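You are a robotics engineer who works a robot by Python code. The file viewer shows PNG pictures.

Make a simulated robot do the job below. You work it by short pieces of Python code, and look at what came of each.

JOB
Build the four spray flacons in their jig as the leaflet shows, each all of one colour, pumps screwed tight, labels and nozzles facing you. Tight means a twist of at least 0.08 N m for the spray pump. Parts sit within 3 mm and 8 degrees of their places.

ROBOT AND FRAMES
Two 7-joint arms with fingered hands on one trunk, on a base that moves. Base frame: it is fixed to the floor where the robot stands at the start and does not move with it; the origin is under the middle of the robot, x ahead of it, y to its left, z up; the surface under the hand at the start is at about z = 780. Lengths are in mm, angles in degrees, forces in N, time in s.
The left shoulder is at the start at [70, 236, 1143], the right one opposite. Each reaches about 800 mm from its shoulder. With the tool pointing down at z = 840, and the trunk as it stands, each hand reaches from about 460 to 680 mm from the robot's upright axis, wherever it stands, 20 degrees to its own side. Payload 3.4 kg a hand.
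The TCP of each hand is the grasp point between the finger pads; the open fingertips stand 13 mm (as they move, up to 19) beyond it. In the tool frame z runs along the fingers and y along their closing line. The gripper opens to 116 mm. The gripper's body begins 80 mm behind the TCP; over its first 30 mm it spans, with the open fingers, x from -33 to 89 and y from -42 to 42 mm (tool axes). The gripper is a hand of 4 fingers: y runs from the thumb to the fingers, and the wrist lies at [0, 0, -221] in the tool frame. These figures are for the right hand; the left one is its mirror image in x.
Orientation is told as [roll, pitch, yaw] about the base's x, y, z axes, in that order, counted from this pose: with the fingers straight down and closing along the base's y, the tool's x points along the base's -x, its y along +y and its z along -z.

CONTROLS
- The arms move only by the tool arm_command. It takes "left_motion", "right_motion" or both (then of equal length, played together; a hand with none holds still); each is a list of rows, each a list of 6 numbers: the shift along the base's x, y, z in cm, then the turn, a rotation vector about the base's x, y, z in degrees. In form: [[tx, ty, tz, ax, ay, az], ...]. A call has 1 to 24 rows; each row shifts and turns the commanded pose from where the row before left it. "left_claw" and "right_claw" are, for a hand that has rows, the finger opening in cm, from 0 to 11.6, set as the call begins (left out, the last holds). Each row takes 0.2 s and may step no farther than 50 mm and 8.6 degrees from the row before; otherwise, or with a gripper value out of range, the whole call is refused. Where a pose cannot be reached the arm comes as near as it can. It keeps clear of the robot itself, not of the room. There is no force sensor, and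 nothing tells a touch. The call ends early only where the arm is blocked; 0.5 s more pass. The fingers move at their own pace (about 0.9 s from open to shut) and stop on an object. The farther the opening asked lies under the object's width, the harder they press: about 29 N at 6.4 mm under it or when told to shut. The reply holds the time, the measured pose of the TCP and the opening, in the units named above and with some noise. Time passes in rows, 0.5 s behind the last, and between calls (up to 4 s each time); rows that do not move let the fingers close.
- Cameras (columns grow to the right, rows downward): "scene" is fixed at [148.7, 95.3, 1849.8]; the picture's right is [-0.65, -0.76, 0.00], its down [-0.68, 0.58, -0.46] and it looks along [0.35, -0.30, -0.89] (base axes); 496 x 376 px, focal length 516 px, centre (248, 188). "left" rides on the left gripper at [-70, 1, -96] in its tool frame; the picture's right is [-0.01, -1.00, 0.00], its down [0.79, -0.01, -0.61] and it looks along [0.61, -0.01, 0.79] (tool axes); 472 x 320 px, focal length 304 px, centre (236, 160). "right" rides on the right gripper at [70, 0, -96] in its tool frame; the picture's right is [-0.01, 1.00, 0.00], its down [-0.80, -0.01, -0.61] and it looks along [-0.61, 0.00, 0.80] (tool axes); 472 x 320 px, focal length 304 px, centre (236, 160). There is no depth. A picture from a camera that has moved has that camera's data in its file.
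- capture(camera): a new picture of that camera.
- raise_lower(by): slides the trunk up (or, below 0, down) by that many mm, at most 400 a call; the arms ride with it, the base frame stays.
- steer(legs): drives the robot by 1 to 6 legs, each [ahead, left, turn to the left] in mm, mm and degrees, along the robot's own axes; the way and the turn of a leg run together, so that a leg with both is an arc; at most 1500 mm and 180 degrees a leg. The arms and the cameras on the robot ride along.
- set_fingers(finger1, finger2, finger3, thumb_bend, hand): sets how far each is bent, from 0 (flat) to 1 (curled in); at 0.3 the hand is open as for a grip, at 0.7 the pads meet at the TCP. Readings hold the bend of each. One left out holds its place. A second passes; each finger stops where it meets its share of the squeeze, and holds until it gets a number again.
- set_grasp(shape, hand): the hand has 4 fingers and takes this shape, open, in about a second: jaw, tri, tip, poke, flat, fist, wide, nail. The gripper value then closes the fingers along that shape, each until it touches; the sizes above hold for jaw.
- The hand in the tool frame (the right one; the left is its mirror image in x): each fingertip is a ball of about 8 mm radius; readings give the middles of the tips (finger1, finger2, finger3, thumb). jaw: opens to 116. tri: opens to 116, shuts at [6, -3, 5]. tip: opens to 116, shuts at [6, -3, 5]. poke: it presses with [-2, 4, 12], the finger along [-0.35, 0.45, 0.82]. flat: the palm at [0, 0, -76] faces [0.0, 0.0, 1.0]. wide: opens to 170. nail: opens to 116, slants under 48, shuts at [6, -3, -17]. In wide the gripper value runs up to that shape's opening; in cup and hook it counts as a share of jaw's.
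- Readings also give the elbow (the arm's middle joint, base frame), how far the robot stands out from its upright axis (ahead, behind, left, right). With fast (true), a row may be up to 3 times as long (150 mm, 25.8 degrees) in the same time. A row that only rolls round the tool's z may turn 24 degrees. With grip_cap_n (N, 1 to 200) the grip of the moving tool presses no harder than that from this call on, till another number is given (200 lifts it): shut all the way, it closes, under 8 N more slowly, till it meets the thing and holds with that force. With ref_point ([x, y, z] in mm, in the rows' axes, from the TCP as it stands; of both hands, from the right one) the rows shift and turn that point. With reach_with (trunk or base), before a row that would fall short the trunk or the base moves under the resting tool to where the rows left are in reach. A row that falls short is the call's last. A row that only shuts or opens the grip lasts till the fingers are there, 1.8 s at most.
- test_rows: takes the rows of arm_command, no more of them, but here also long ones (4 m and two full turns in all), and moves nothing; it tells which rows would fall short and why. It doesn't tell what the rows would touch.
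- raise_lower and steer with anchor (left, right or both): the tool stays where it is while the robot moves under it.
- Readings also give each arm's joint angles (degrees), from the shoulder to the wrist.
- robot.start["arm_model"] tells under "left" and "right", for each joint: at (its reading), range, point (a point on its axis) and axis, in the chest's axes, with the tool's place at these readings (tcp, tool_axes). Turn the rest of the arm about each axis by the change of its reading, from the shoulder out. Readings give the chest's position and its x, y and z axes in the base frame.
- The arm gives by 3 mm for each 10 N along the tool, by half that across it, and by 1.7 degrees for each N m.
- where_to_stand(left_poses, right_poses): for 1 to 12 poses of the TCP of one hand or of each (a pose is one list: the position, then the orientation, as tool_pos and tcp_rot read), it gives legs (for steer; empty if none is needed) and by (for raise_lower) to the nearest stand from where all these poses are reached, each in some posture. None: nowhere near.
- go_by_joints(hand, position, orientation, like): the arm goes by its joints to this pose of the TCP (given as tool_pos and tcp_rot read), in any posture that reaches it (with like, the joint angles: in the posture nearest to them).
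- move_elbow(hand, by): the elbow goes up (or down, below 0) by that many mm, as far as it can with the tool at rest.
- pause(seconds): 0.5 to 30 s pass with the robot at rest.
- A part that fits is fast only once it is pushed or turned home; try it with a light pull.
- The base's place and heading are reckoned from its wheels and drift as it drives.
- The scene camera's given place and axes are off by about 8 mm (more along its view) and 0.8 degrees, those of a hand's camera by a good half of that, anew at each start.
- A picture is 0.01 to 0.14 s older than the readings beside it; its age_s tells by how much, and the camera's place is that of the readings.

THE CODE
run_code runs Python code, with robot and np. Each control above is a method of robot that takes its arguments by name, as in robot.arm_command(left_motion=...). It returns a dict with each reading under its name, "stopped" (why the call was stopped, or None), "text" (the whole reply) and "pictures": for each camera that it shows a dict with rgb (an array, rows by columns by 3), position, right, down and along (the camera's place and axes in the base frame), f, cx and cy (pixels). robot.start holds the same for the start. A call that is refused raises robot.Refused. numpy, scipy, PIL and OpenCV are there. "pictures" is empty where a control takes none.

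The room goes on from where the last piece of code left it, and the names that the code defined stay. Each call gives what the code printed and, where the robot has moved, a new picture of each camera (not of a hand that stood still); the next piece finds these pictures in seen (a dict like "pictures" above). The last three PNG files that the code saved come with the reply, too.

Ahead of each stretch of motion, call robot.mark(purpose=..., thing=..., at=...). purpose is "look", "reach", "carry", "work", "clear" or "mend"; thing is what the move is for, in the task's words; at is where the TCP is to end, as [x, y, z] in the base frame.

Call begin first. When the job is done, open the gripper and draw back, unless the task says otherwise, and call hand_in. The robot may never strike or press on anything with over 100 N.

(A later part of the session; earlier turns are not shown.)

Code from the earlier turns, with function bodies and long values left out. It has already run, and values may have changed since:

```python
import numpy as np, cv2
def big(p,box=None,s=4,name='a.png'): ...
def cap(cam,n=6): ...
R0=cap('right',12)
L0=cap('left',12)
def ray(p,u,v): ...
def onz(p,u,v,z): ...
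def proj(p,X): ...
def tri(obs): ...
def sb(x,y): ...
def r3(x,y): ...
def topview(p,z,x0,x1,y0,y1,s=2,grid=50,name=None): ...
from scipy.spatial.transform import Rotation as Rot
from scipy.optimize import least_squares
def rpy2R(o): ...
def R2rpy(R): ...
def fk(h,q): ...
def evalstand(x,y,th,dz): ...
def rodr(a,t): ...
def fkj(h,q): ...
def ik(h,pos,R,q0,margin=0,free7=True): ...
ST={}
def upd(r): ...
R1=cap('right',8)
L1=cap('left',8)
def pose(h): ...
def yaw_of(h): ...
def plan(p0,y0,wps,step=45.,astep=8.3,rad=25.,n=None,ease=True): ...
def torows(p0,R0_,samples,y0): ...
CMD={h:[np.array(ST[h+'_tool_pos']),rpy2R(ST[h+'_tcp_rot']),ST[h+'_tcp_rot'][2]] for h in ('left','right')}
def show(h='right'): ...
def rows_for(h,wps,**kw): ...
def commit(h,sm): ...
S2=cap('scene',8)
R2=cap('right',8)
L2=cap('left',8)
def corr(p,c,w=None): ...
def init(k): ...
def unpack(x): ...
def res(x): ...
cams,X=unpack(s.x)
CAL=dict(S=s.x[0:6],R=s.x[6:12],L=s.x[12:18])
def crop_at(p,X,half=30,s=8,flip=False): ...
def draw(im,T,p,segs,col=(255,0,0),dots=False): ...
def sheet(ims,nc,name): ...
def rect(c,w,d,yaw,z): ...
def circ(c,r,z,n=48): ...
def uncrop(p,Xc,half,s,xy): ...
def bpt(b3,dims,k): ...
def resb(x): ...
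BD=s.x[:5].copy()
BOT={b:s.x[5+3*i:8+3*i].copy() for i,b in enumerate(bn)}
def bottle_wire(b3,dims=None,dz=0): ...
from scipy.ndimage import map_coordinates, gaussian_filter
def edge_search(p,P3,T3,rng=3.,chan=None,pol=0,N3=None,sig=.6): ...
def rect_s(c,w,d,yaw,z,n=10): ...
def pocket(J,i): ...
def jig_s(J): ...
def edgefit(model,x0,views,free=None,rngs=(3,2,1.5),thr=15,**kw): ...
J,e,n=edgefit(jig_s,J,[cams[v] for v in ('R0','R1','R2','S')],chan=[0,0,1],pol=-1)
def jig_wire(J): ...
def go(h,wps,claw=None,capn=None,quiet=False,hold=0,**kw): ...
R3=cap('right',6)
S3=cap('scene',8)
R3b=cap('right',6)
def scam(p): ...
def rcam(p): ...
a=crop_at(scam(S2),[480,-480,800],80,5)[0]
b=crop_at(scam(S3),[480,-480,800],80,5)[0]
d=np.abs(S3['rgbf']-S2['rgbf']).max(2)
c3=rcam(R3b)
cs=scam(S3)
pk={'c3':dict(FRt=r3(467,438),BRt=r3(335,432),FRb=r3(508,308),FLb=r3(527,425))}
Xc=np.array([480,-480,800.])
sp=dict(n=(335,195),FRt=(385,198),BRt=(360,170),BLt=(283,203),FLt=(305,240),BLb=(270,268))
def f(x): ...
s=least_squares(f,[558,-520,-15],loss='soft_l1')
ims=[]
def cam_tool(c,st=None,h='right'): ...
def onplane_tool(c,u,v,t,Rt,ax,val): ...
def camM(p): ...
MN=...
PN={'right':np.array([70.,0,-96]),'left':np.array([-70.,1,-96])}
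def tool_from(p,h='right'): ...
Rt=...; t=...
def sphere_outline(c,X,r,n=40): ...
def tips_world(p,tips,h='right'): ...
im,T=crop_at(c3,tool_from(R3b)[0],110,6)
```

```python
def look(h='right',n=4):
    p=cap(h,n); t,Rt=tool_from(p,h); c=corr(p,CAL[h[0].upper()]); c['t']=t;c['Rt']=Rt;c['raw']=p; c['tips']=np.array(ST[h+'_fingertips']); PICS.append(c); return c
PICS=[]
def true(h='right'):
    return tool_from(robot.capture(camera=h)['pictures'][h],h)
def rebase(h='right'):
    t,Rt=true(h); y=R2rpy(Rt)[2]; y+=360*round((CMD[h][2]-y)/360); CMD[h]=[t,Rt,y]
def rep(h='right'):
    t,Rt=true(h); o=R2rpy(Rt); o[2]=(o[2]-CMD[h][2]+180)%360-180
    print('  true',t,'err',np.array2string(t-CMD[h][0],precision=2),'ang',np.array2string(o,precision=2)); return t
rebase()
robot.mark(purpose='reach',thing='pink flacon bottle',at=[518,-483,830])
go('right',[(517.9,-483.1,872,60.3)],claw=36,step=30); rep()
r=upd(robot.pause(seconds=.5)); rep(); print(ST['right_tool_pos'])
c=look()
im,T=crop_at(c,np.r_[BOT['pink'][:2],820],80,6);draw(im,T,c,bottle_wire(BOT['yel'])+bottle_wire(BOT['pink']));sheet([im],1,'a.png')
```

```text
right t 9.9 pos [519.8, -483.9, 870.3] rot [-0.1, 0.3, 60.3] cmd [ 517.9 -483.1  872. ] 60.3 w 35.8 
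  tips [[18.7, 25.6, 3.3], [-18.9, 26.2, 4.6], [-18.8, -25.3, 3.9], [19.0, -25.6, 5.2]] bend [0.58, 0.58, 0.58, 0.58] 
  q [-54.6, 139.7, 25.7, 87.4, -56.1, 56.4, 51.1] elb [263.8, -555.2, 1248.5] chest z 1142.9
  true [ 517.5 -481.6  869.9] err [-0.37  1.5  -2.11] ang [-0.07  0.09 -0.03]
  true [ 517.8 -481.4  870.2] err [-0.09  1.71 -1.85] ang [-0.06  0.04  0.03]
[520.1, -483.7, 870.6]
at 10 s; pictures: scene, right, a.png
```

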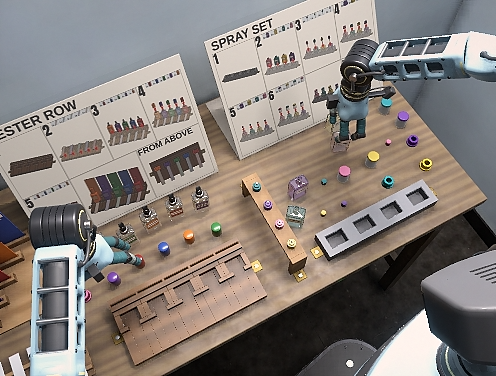

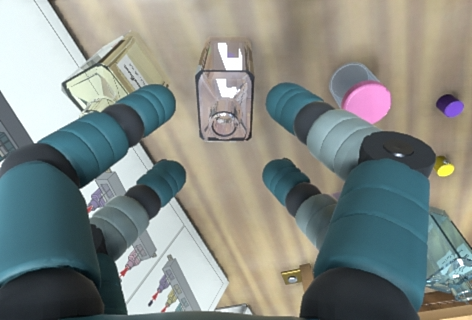

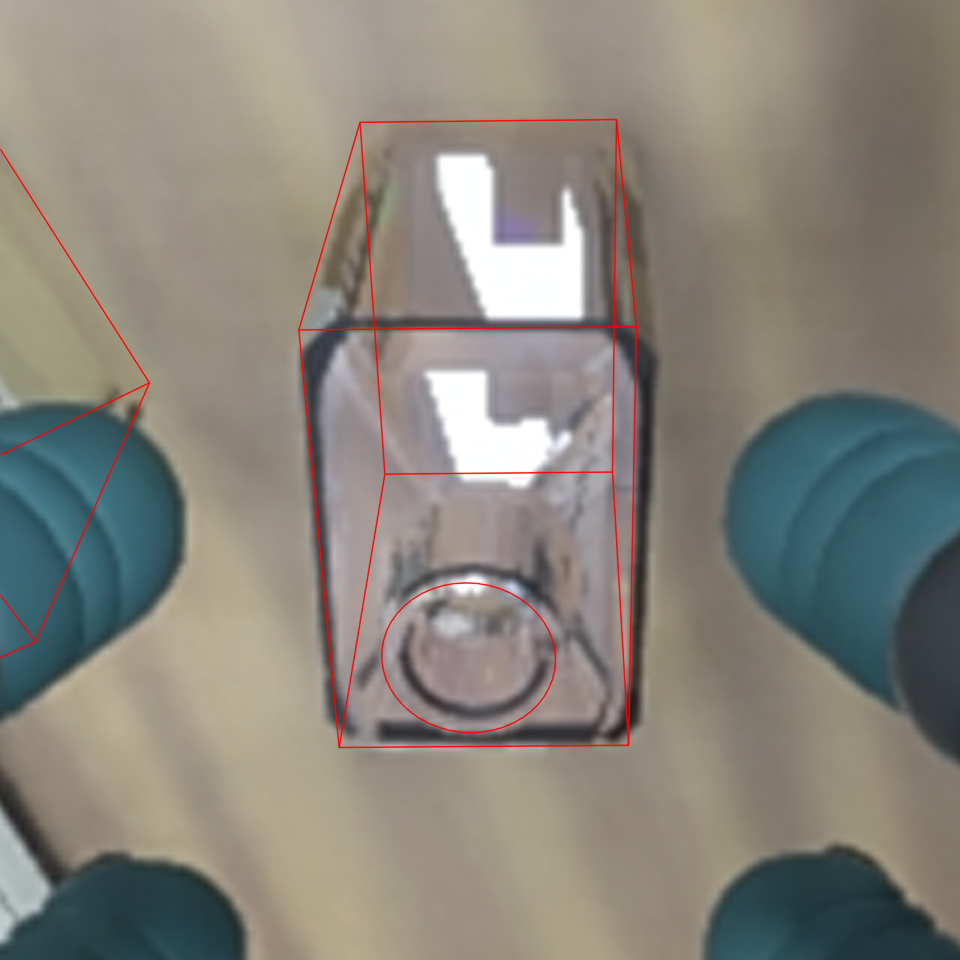

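```python
BOT['pink']=np.array([516.9,-483.3,-29.9]); BD[1]=26.8
rebase()
go('right',[(516.9,-483.3,829,60.1)],step=16); rep()
c1=look()
def grip(h,claw,capn=None):
    a={h+'_motion':[[0.]*6],h+'_claw':claw/10}
    if capn: a['grip_cap_n']=capn
    r=upd(robot.arm_command(**a)); show(h); return r
grip('right',0,15); rep()
c=look()
ims=[]
for cc in (c1,c):
    im,T=crop_at(cc,np.r_[BOT['pink'][:2],820],90,4);draw(im,T,cc,bottle_wire(BOT['pink']));ims.append(im)
sheet(ims,2,'a.png')
```

```text
right t 11.8 pos [518.8, -485.8, 829.5] rot [-0.1, 0.2, 60.4] cmd [ 516.9 -483.3  829. ] 60.1 w 35.8 
  tips [[18.7, 25.6, 3.3], [-18.9, 26.2, 4.6], [-18.8, -25.3, 3.9], [19.0, -25.6, 5.2]] bend [0.58, 0.58, 0.58, 0.58] 
  q [-60.7, 140.9, 25.4, 85.2, -56.5, 51.5, 50.7] elb [275.6, -552.5, 1226.5] chest z 1142.9
  true [ 519.1 -484.3  829.8] err [ 2.16 -0.97  0.82] ang [-0.08  0.07  0.19]
right t 13.0 pos [518.8, -486.1, 829.1] rot [-0.1, 0.2, 60.4] cmd [ 516.9 -483.3  829. ] 60.1 w 22.5 
  tips [[18.8, 19.8, 3.7], [-19.5, 19.5, 3.9], [-18.8, -18.5, 4.0], [18.7, -16.6, 3.4]] bend [0.62, 0.62, 0.63, 0.63] 
  q [-60.7, 140.9, 25.4, 85.2, -56.6, 51.4, 50.7] elb [275.6, -552.5, 1226.5] chest z 1142.9
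  true [ 519.  -484.6  829.4] err [ 2.06 -1.27  0.42] ang [-0.07  0.06  0.17]
at 13 s; pictures: scene, right, a.png
```

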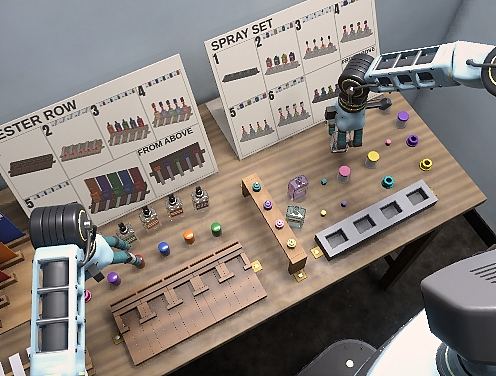

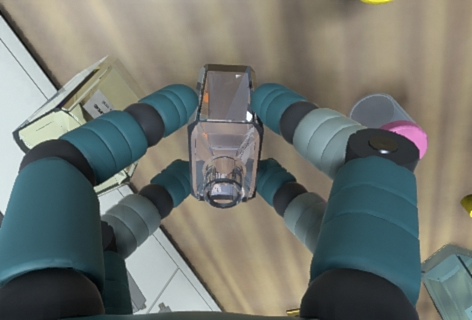

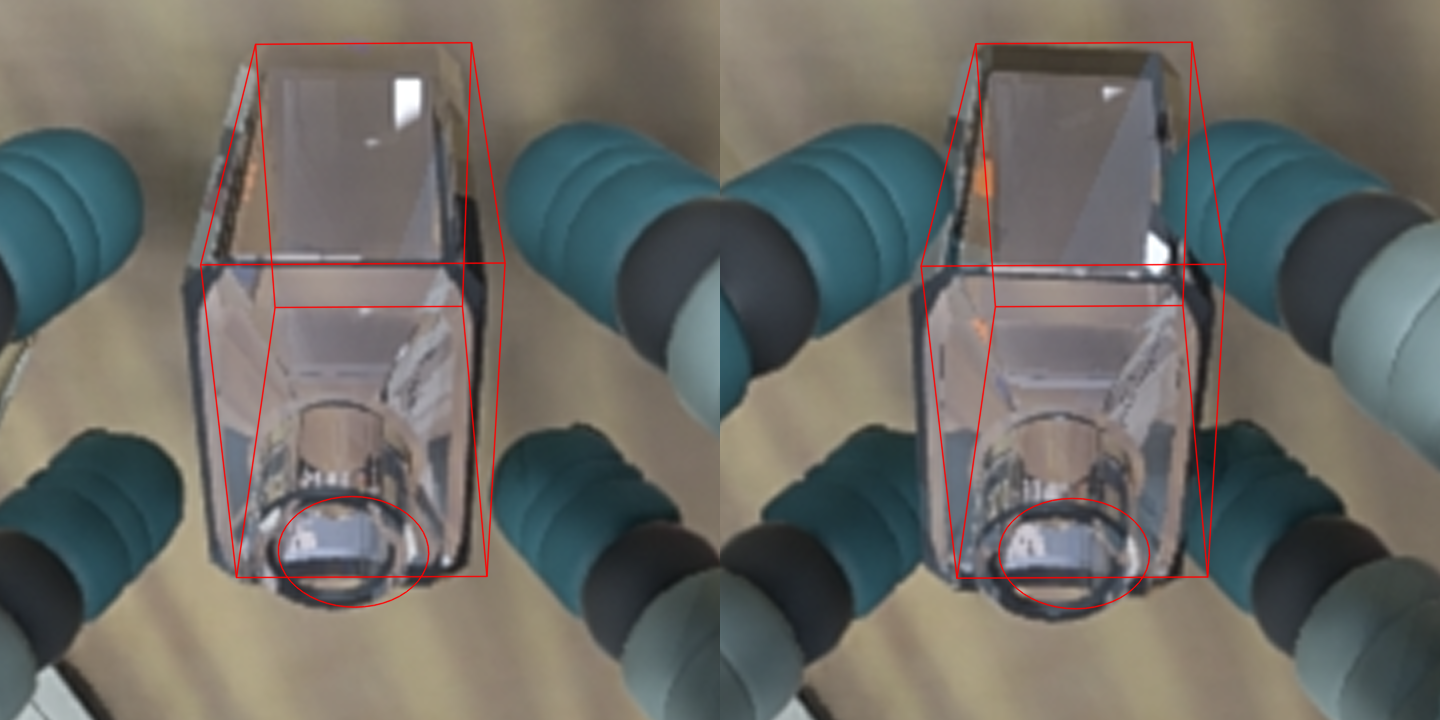

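```python
CMD['right'][0]=np.array([518.3,-484.6,829.3]); G_pink=c
def test(h,wps,**kw):
    rows,sm=rows_for(h,wps,**kw); t=robot.test_rows(**{h+'_motion':rows[:24]})['text']; print(len(rows),t.split('\n')[0] if t.startswith('every') else t); return t.startswith('every')
wp=[(516,-484,885,60.1,25),(345,-306,892,78.6,45),(345,-306,868,78.6,15)]
if test('right',wp):
    robot.mark(purpose='carry',thing='pink flacon bottle',at=[345,-306,835])
    go('right',wp); rep()
c=look()
im,T=crop_at(c,np.r_[pocket(J,0),830],115,5);draw(im,T,c,jig_wire(J));sheet([im],1,'a.png')
```

```text
10 every row is in reach
right t 16.0 pos [346.6, -309.1, 869.0] rot [-0.1, -0.1, 78.4] cmd [ 345. -306.  868.] 78.6 w 21.8 
  tips [[19.3, 17.8, 4.6], [-19.5, 19.5, 3.9], [-18.8, -18.5, 4.0], [18.7, -16.6, 3.4]] bend [0.64, 0.63, 0.63, 0.63] 
  q [-51.2, 141.5, 39.5, 132.2, -81.2, 53.6, 89.1] elb [259.3, -542.5, 1266.9] chest z 1142.7
  true [ 346.1 -308.4  869.4] err [ 1.1  -2.43  1.44] ang [-0.12 -0.12 -0.03]
at 16 s; pictures: scene, right, a.png
```

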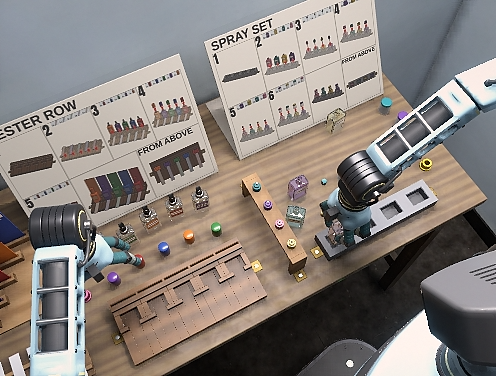

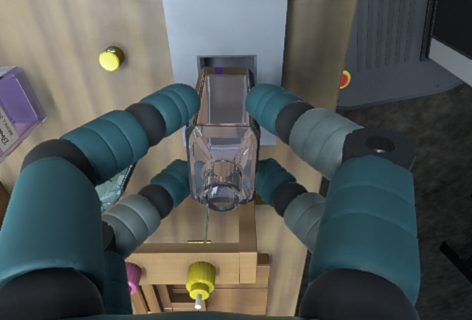

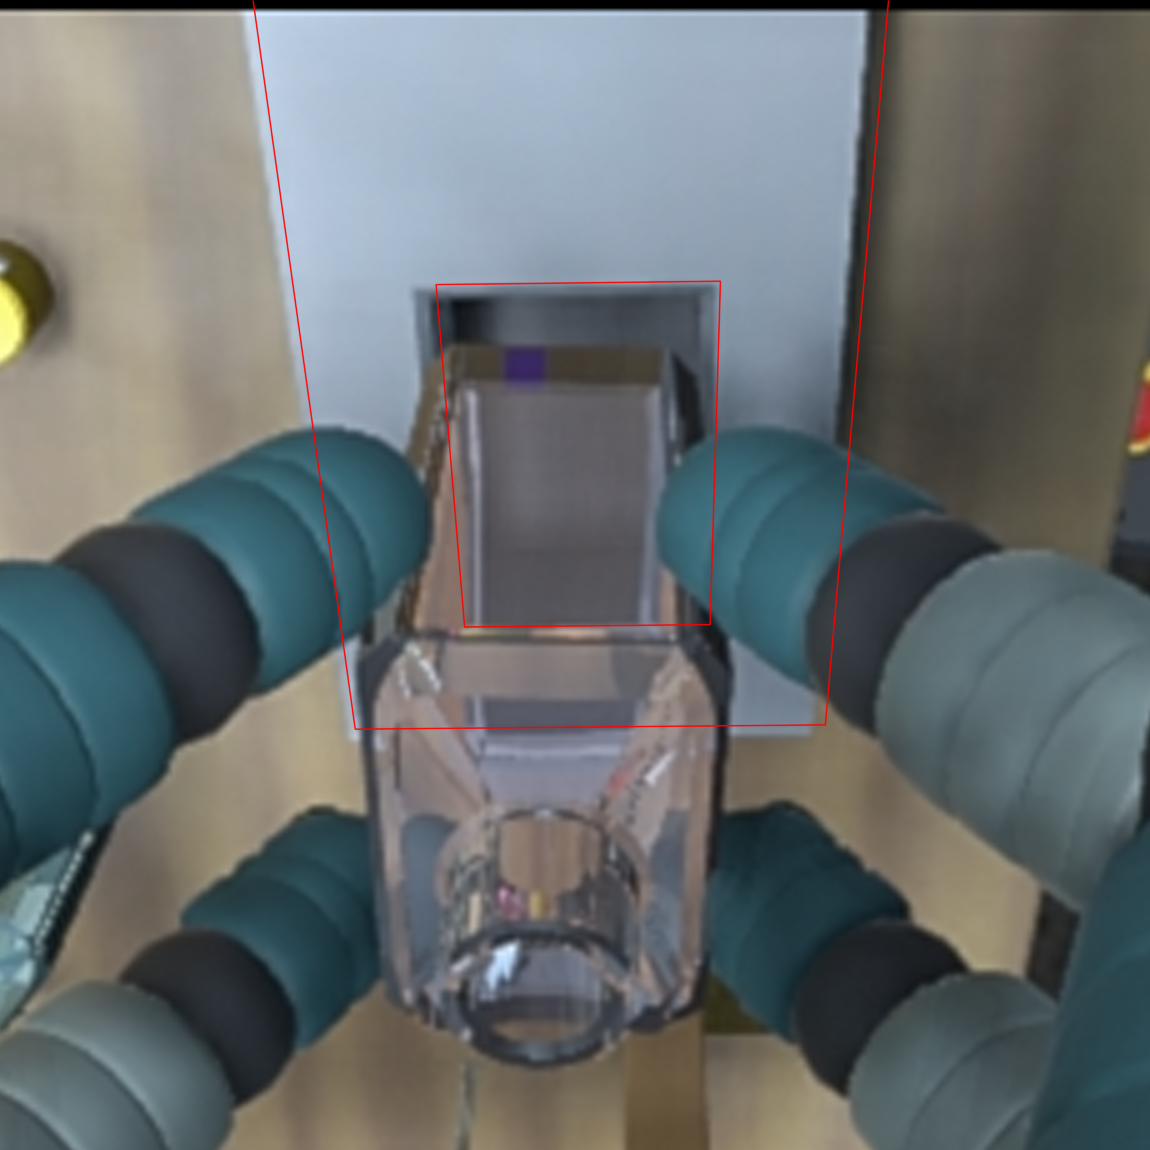

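```python
def shifted(c,d):
    q=dict(c); q['position']=c['position']+d
    if 't' in c: q['t']=c['t']+d
    return q
def jig_outer(J): return rect_s(J,J[5],J[6],J[2],J[3],120)
def localize(c,prior=1.2,verbose=True,extra=None):
    d=np.zeros(3)
    for rng in (5,3,1.5):
        P,T,N=jig_outer(J)
        if extra is not None: P,T,N=[np.concatenate(k) for k in zip((P,T,N),extra)]
        q=shifted(c,d); fr=(P-q['position'])@q['along']>20; P,T,N=P[fr],T[fr],N[fr]
        uv,n,st=edge_search(q,P,T,rng,N3=N,chan=[0,0,1],pol=-1)
        ins=uv-2.5*n; col=np.stack([map_coordinates(c['rgbf'][...,k],[ins[:,1],ins[:,0]],order=1) for k in range(3)],1)
        ok=(st>8)&(col[:,2]>col[:,0]+8)&(col[:,0]>95)&(col[:,2]>col[:,1])
        f=lambda d:np.r_[((proj(shifted(c,d),P)-uv)*n).sum(1)[ok]/.5,d/prior*2]
        s=least_squares(f,d,loss='cauchy'); d=s.x
    if verbose: print('localize d',np.array2string(d,precision=2),'n',ok.sum(),'med',np.median(np.abs(s.fun[:-3]*.5)).round(2))
    return shifted(c,d)
cl=localize(c); print(cl['t'])
Xc=np.r_[pocket(J,0),830]; U=lambda xy:uncrop(c,Xc,115,5,xy)
def loc(X,i=0):
    a=np.radians(J[2]); d=np.asarray(X)[:2]-pocket(J,i); return np.array([d@[np.cos(a),np.sin(a)],d@[-np.sin(a),np.cos(a)]])
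for n,xy in dict(pkL=(417,290),pkR=(718,286),inL=(436,295),inR=(700,293)).items(): print(n,loc(onz(cl,*U(xy),J[3])))
tz=cl['t'][2]
for n,xy,z in (('botL',(447,345),tz-52.3),('botR',(668,345),tz-52.3),('topL',(400,637),tz+3.3),('topR',(690,635),tz+3.3),('sideL',(360,680),tz+3.3),('sideR',(733,675),tz+3.3),('farL',(385,990),tz+3.3),('farR',(705,1005),tz+3.3),('far',(660,1030),tz+3.3),('neck',(543,994),tz+20),('nl',(455,994),tz+20),('nr',(632,994),tz+20)):
    print(n,loc(onz(cl,*U(xy),z)))
im,T=crop_at(cl,Xc,115,5);draw(im,T,cl,jig_wire(J));sheet([im],1,'a.png')
```

```text
localize d [-2.03 -2.43  1.71] n 56 med 0.12
[ 344.1 -310.9  871.1]
pkL [ 15.9 -22.6]
pkR [-16.5 -22.6]
inL [ 13.9 -22. ]
inR [-14.6 -21.9]
botL [ 11.3 -22.1]
botR [-10.8 -21.8]
topL [  9.8 -21.6]
topR [-10.9 -21.6]
sideL [ 13. -18.]
sideR [-14.1 -18.2]
farL [14.4 13.2]
farR [-12.8  15.2]
far [-9.  18.2]
neck [-0.3 -2.5]
nl [ 5.9 -2.6]
nr [-6.5 -2.5]
at 16 s; pictures: a.png
```

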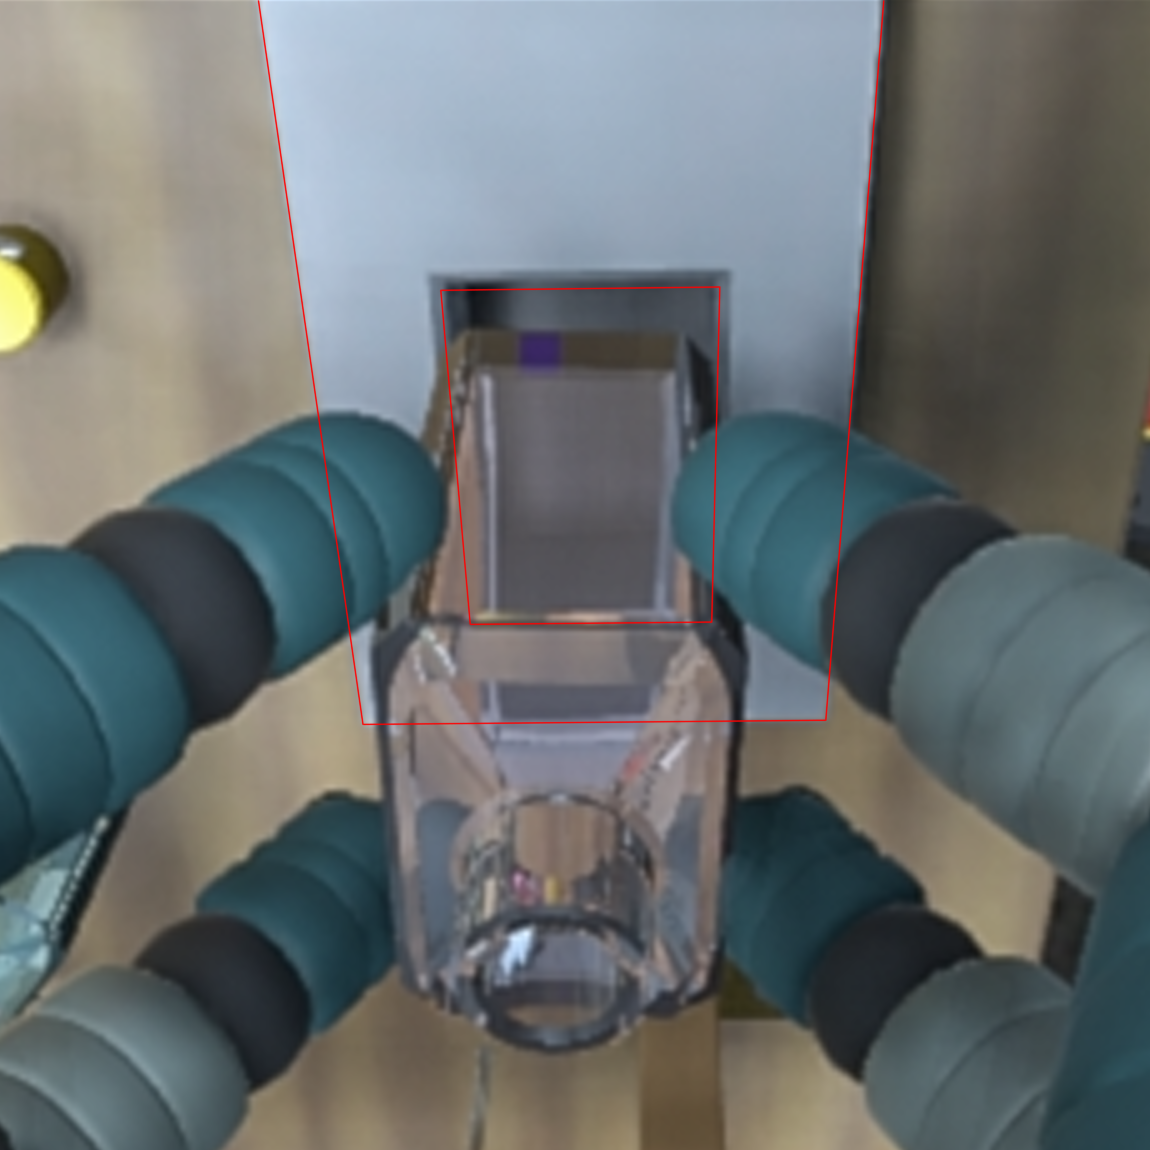

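```python
def jv(dx,dy,dz=0):
    a=np.radians(J[2]); return np.array([dx*np.cos(a)-dy*np.sin(a),dx*np.sin(a)+dy*np.cos(a),dz])
def rel(h,steps,**kw):
    p=CMD[h][0].copy();y=CMD[h][2];wps=[]
    for s_ in steps:
        p=p+np.array(s_[0],float); y+=s_[1]; wps.append((*p,y,s_[2]))
    return go(h,wps,**kw)
z0=ST['right_tool_pos'][2]
rel('right',[(jv(.2,2.5,-6),0,8),([0,0,-26],0,8)],rad=3,ease=False); rep()
c=look(); cl=localize(c); print(cl['t'])
im,T=crop_at(cl,np.r_[pocket(J,0),815],115,5);draw(im,T,cl,jig_wire(J));sheet([im],1,'a.png')
```

```text
right t 17.5 pos [346.8, -309.0, 837.4] rot [0.0, -0.1, 78.6] cmd [ 345.7 -303.6  836. ] 78.6 w 22.3 
  tips [[18.9, 17.7, 3.6], [-19.5, 19.5, 3.9], [-18.8, -18.5, 4.0], [18.7, -16.6, 3.4]] bend [0.64, 0.63, 0.63, 0.63] 
  q [-58.0, 142.4, 39.7, 130.2, -87.9, 52.1, 92.3] elb [275.6, -542.9, 1243.8] chest z 1140.9
  true [ 345.4 -307.2  836.3] err [-0.34 -3.65  0.26] ang [-0.11 -0.05 -0.02]
localize d [-0.63 -0.08  2.51] n 62 med 0.14
[ 344.7 -307.3  838.8]
at 17 s; pictures: scene, right, a.png
```

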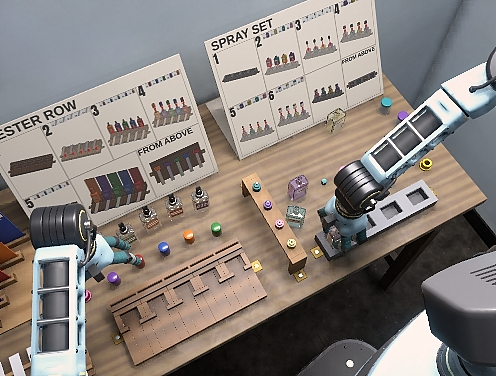

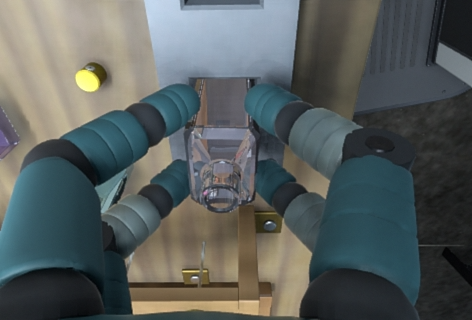

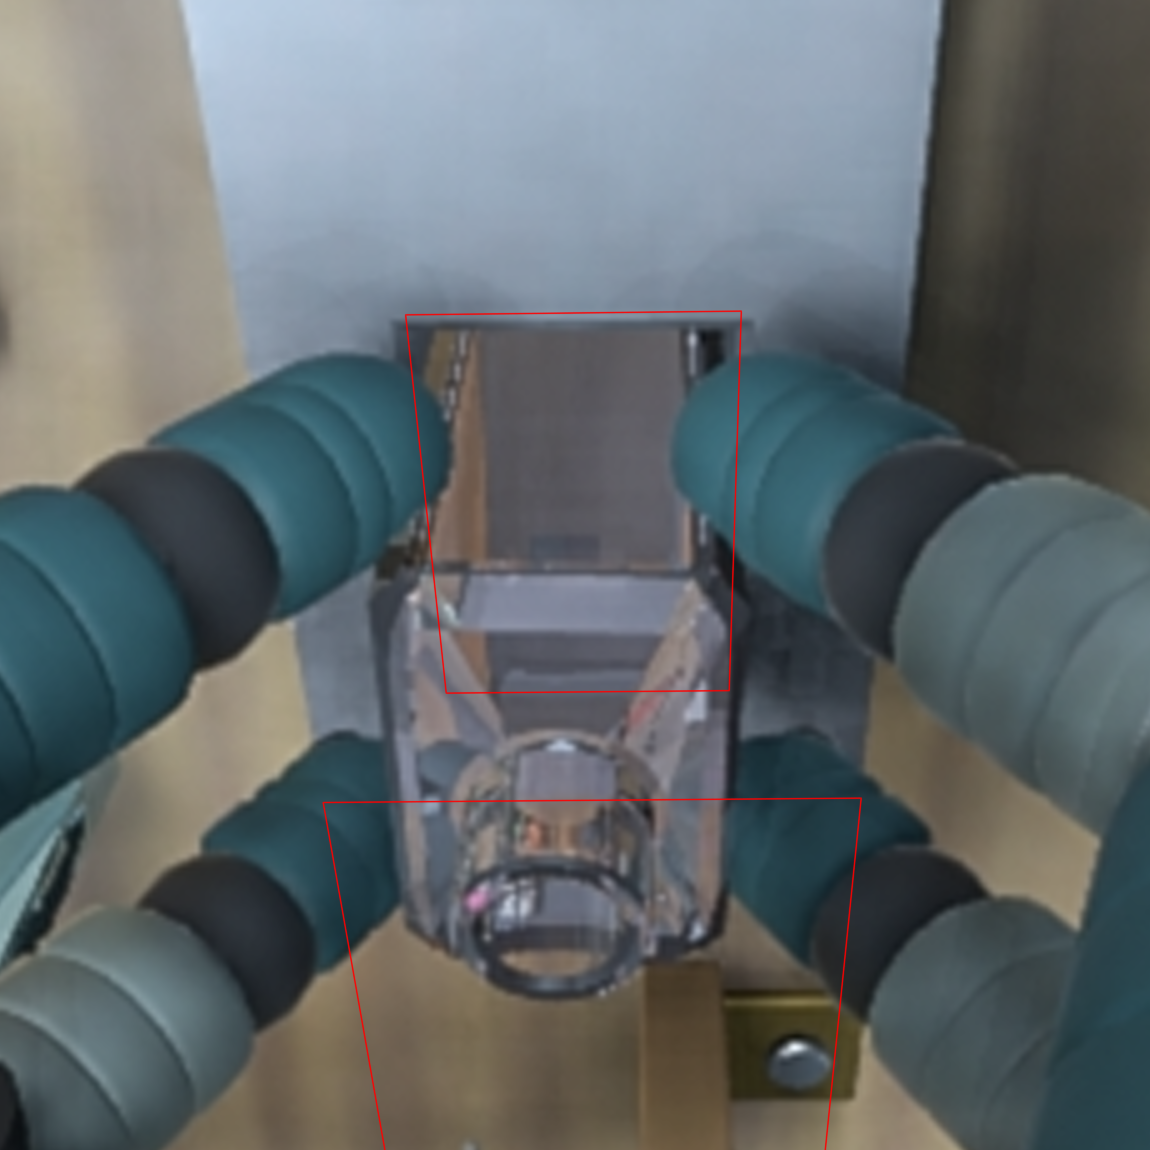

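```python
cprev=c
rel('right',[([0,0,-4],0,5)],ease=False); rep()
c=look(); cl=localize(c); print(cl['t'])
ims=[cv2.resize(x['rgb'][0:260,110:340],None,fx=3,fy=3,interpolation=cv2.INTER_CUBIC) for x in (cprev,c)]
sheet(ims,2,'a.png')
```

```text
right t 18.0 pos [346.4, -308.5, 835.1] rot [-0.1, -0.2, 78.6] cmd [ 345.7 -303.6  832. ] 78.6 w 22.2 
  tips [[18.9, 17.7, 3.6], [-19.5, 19.5, 3.9], [-18.8, -18.5, 4.0], [18.7, -16.6, 3.4]] bend [0.64, 0.63, 0.63, 0.63] 
  q [-58.2, 142.5, 39.6, 130.1, -88.1, 51.9, 92.2] elb [273.5, -540.0, 1244.6] chest z 1142.4
  true [ 345.8 -306.8  837.3] err [ 0.14 -3.16  5.25] ang [-0.18 -0.29  0.08]
localize d [-1.16 -0.76  0.78] n 62 med 0.18
[ 344.7 -307.5  838. ]
at 18 s; pictures: scene, a.png
```

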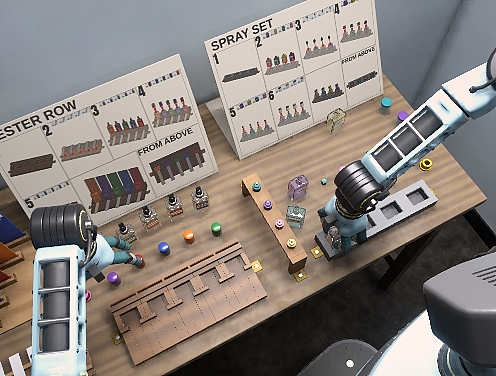

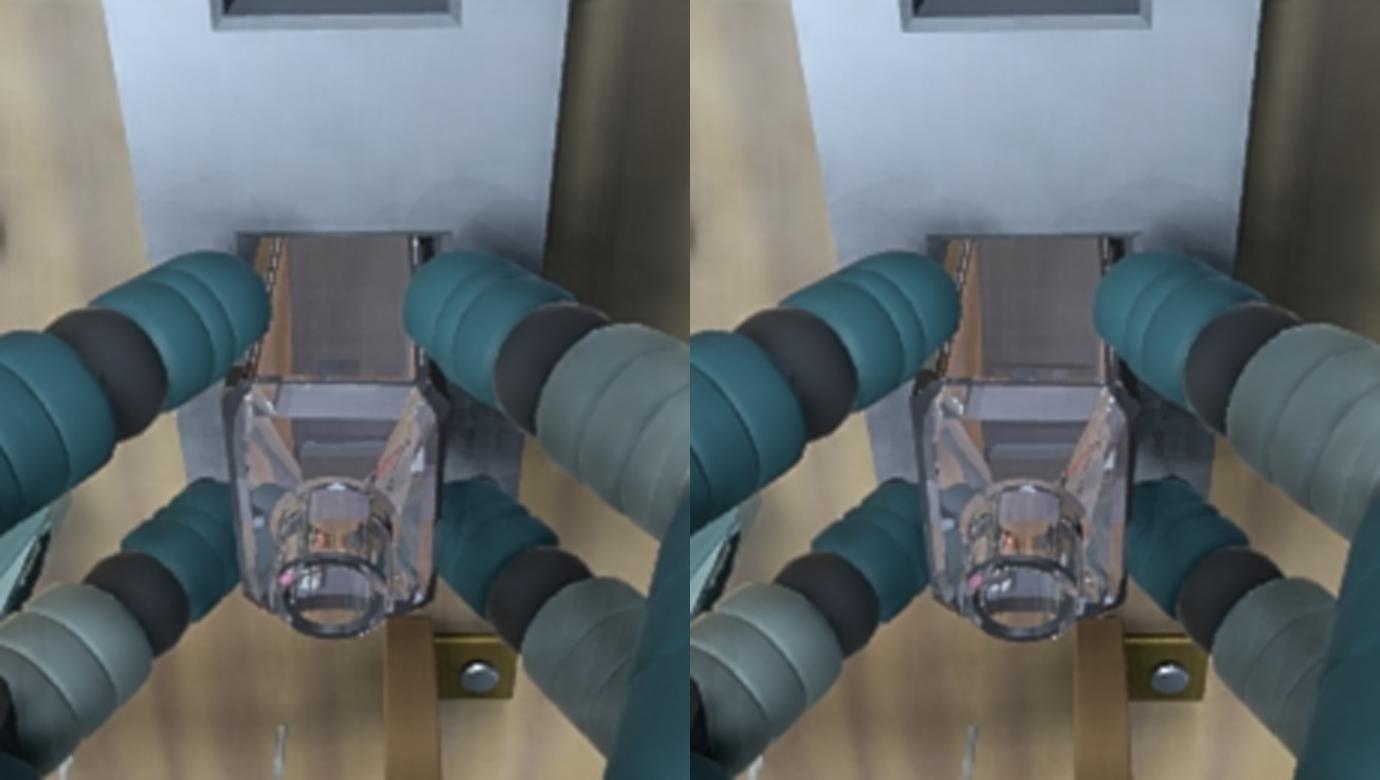

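```python
A,e=tri([(cams['R0'],*r3(614,773)),(cams['R1'],*r3(891,770)),(cams['S'],*r3(914,224))]); print(A,e)
Bq,e=tri([(cams['R0'],*r3(643,548)),(cams['R1'],*r3(895,544)),(cams['S'],*r3(937,362))]); print(Bq,e, 'lean',np.degrees(np.arctan2(np.linalg.norm((A-Bq)[:2]),(A-Bq)[2])))
ims=[]
for cc in (PICS[0],shifted(PICS[1],np.array([-1.5,.8,0]))):
    im,T=crop_at(cc,np.r_[BOT['yel'][:2],805],70,5);draw(im,T,cc,bottle_wire(BOT['yel']));ims.append(im)
sheet(ims,2,'a.png')
```

```text
[ 668.7 -494.9  900.1] [array([-0.4,  0. ]), array([0.1, 0.2]), array([-0.1,  0.3])]
[ 610.2 -481.9  784.5] [array([-0. ,  0.7]), array([-0.7,  1. ]), array([0.2, 1.3])] lean 27.413175852072246
at 18 s; pictures: a.png
```

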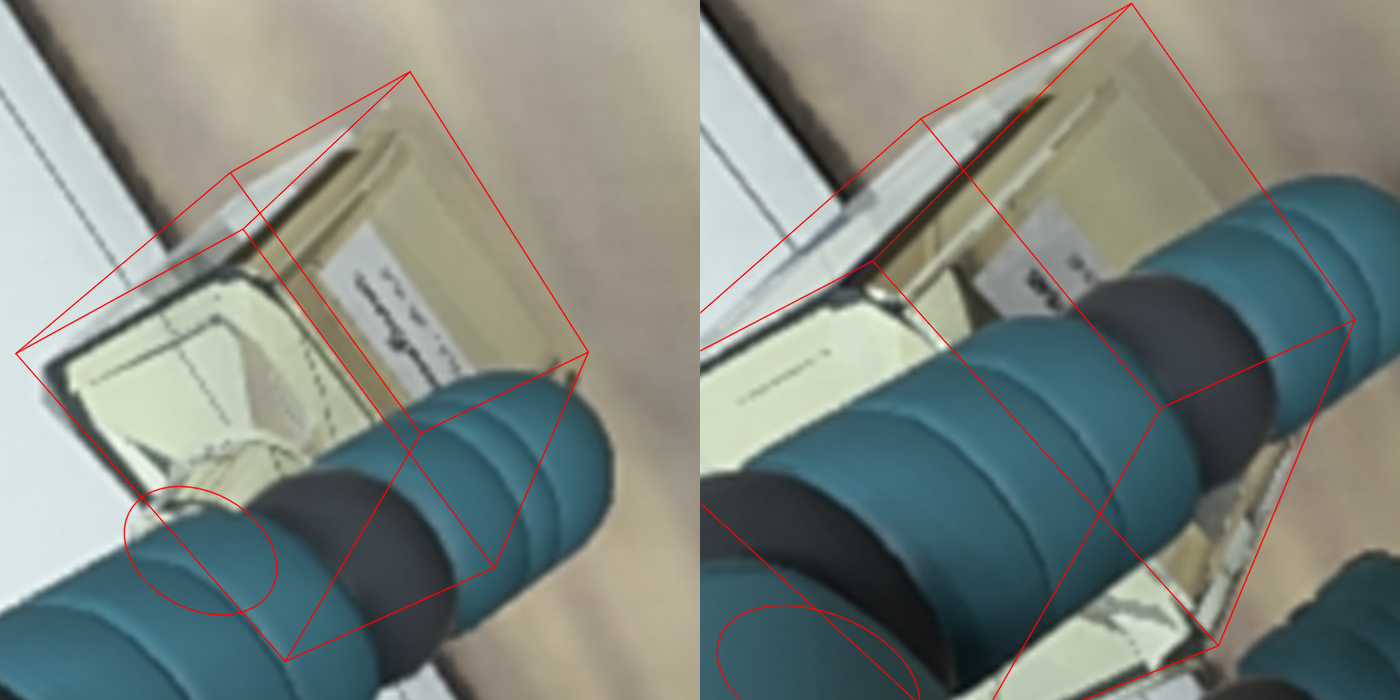

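```python
robot.mark(purpose='clear',thing='pink flacon bottle',at=[345,-306,890])
rel('right',[([0,0,3],0,5)],claw=40,hold=1,quiet=True)
robot.mark(purpose='reach',thing='yellow flacon bottle',at=[567,-513,829])
p=CMD['right'][0]
wp=[(p[0],p[1],895,78.6,30),(567,-513,890,83,48),(567,-513,870,83,20)]
if test('right',wp): go('right',wp,rad=20); rep()
c=look(); S=scam(cap('scene',4))
BOT['yel']=np.array([567.5,-513,-7.])
im,T=crop_at(c,np.r_[BOT['yel'][:2],820],80,6);draw(im,T,c,bottle_wire(BOT['yel']))
im2,T=crop_at(S,np.r_[pocket(J,0),820],48,10);draw(im2,T,S,bottle_wire(np.r_[pocket(J,0),J[2]],dz=8.3))
sheet([im,im2],2,'a.png')
```

```text
10 every row is in reach
right t 21.7 pos [571.0, -515.7, 869.0] rot [0.1, -0.1, 83.0] cmd [ 567. -513.  870.] 83.0 w 39.7 
  tips [[18.3, 27.5, 3.9], [-18.4, 27.8, 4.5], [-19.1, -27.6, 4.7], [18.1, -27.6, 5.2]] bend [0.56, 0.56, 0.56, 0.57] 
  q [-66.7, 141.9, 34.4, 66.6, -53.3, 63.6, 17.6] elb [288.7, -545.1, 1212.3] chest z 1145.3
  true [ 567.8 -515.5  870.2] err [ 0.83 -2.49  0.21] ang [ 0.08 -0.01 -0.02]
at 22 s; pictures: scene, right, a.png
```

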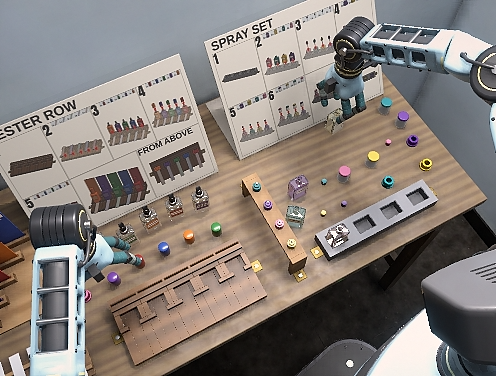

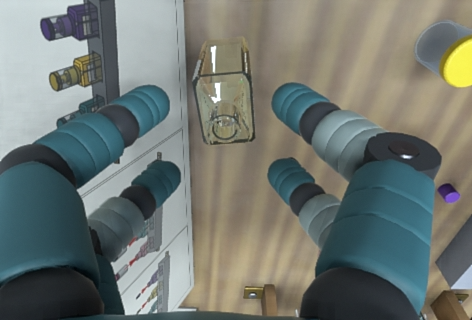

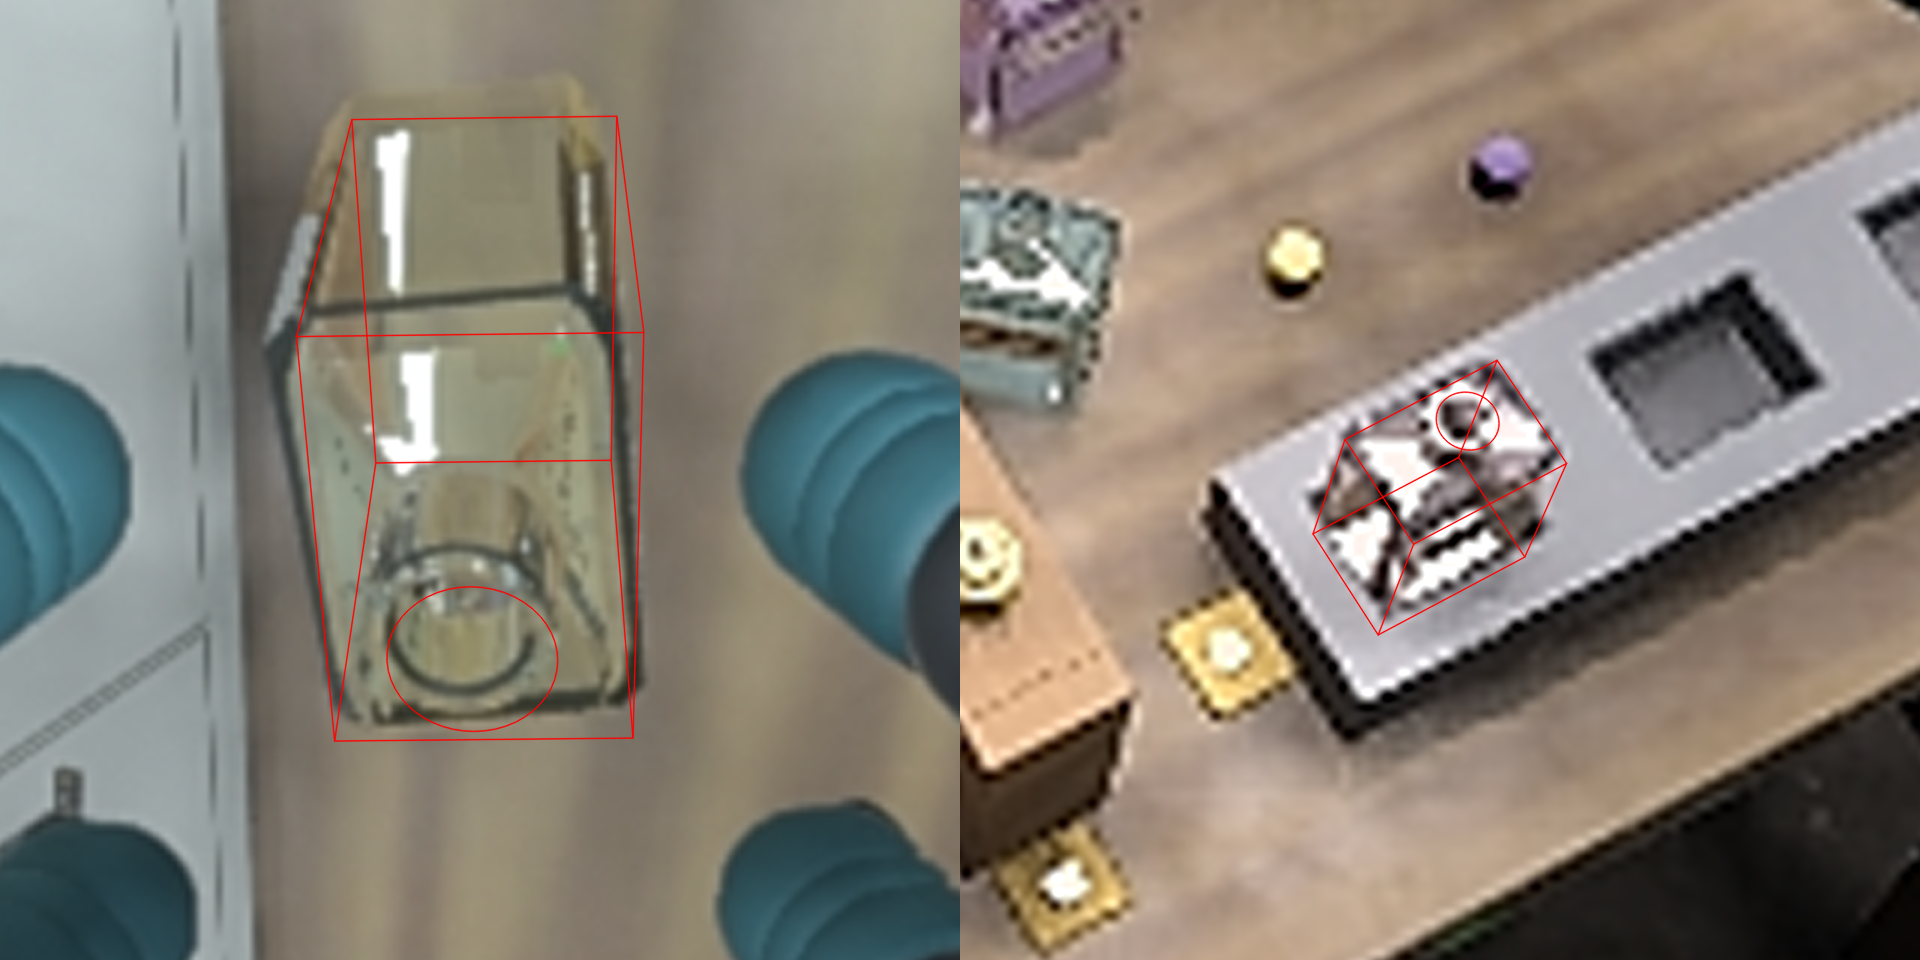

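```python
def fit_bottle(c,Xc,half,s,near,far,left,right,neck,z=None,x0=None):
    """lines picked on the top face, as seen with the closing line across the bottle's depth"""
    z=BD[3] if z is None else z
    Z=lambda xy,zz=z:onz(c,*uncrop(c,Xc,half,s,xy),zz)[:2]
    E={k:np.array([Z(q) for q in v]) for k,v in dict(near=near,far=far,left=left,right=right).items()}
    ang=[]
    for k,v in E.items():
        d=v[1]-v[0]; a=np.degrees(np.arctan2(d[1],d[0])); ang.append(((a-x0[2]+45)%90-45+x0[2],np.linalg.norm(d)))
    ang=np.array(ang); yaw=np.average(ang[:,0],weights=ang[:,1]**2)
    a=np.radians(yaw);ex=np.array([np.cos(a),np.sin(a)]);ey=np.array([-np.sin(a),np.cos(a)])
    u=[E[k].mean(0)@ex for k in('left','right')]; v=[E[k].mean(0)@ey for k in('near','far')]
    ctr=ex*np.mean(u)+ey*np.mean(v)
    print('bottle',ctr,'yaw',ang[:,0],round(yaw,1),'size',round(abs(np.diff(u)[0]),1),round(abs(np.diff(v)[0]),1),'neck',Z(neck,z+BD[4]-BD[3]))
    return np.r_[ctr,yaw]
b=fit_bottle(c,np.r_[BOT['yel'][:2],820],80,6,[(310,305),(570,288)],[(380,722),(600,705)],[(268,345),(330,690)],[(615,330),(643,680)],(461,622),x0=BOT['yel'])
d=b[:2]-c['t'][:2]; print(d); BOT['yel']=b
rel('right',[([d[0],d[1],-8],b[2]+90-CMD['right'][2],10),([0,0,-33],0,16)],rad=4); rep()
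c1=look()
grip('right',0,15)
c=look()
sheet([cv2.resize(x['rgb'][20:250,110:340],None,fx=3,fy=3,interpolation=cv2.INTER_CUBIC) for x in (c1,c)],2,'a.png')
```

```text
bottle [ 568. -516.] yaw [-3.8 -2.4 -2.9 -1.7] -2.5 size 27.2 38.4 neck [ 567.8 -516.5]
[ 0.2 -0.5]
right t 22.8 pos [568.3, -514.5, 846.3] rot [-0.3, -0.1, 87.3] cmd [ 567.2 -513.5  829. ] 87.5 w 39.7 
  tips [[18.3, 27.5, 3.9], [-18.4, 27.8, 4.5], [-19.1, -27.6, 4.7], [18.1, -27.6, 5.2]] bend [0.56, 0.56, 0.56, 0.57] 
  q [-66.4, 145.6, 26.4, 67.0, -46.1, 57.1, 10.7] elb [297.2, -531.6, 1215.4] chest z 1145.1
  true [ 567.9 -515.   846.7] err [ 0.68 -1.55 17.66] ang [-0.39 -0.05 -0.12]
right t 24.7 pos [566.4, -515.4, 844.5] rot [-0.3, -0.1, 87.3] cmd [ 567.2 -513.5  829. ] 87.5 w 23.0 
  tips [[18.7, 19.8, 4.8], [-18.4, 16.7, 3.1], [-19.2, -18.8, 3.2], [18.4, -18.3, 3.8]] bend [0.62, 0.64, 0.63, 0.62] 
  q [-66.3, 145.6, 26.3, 67.4, -46.2, 57.0, 10.9] elb [295.1, -535.8, 1214.0] chest z 1145.1
at 25 s; pictures: scene, right, a.png
```

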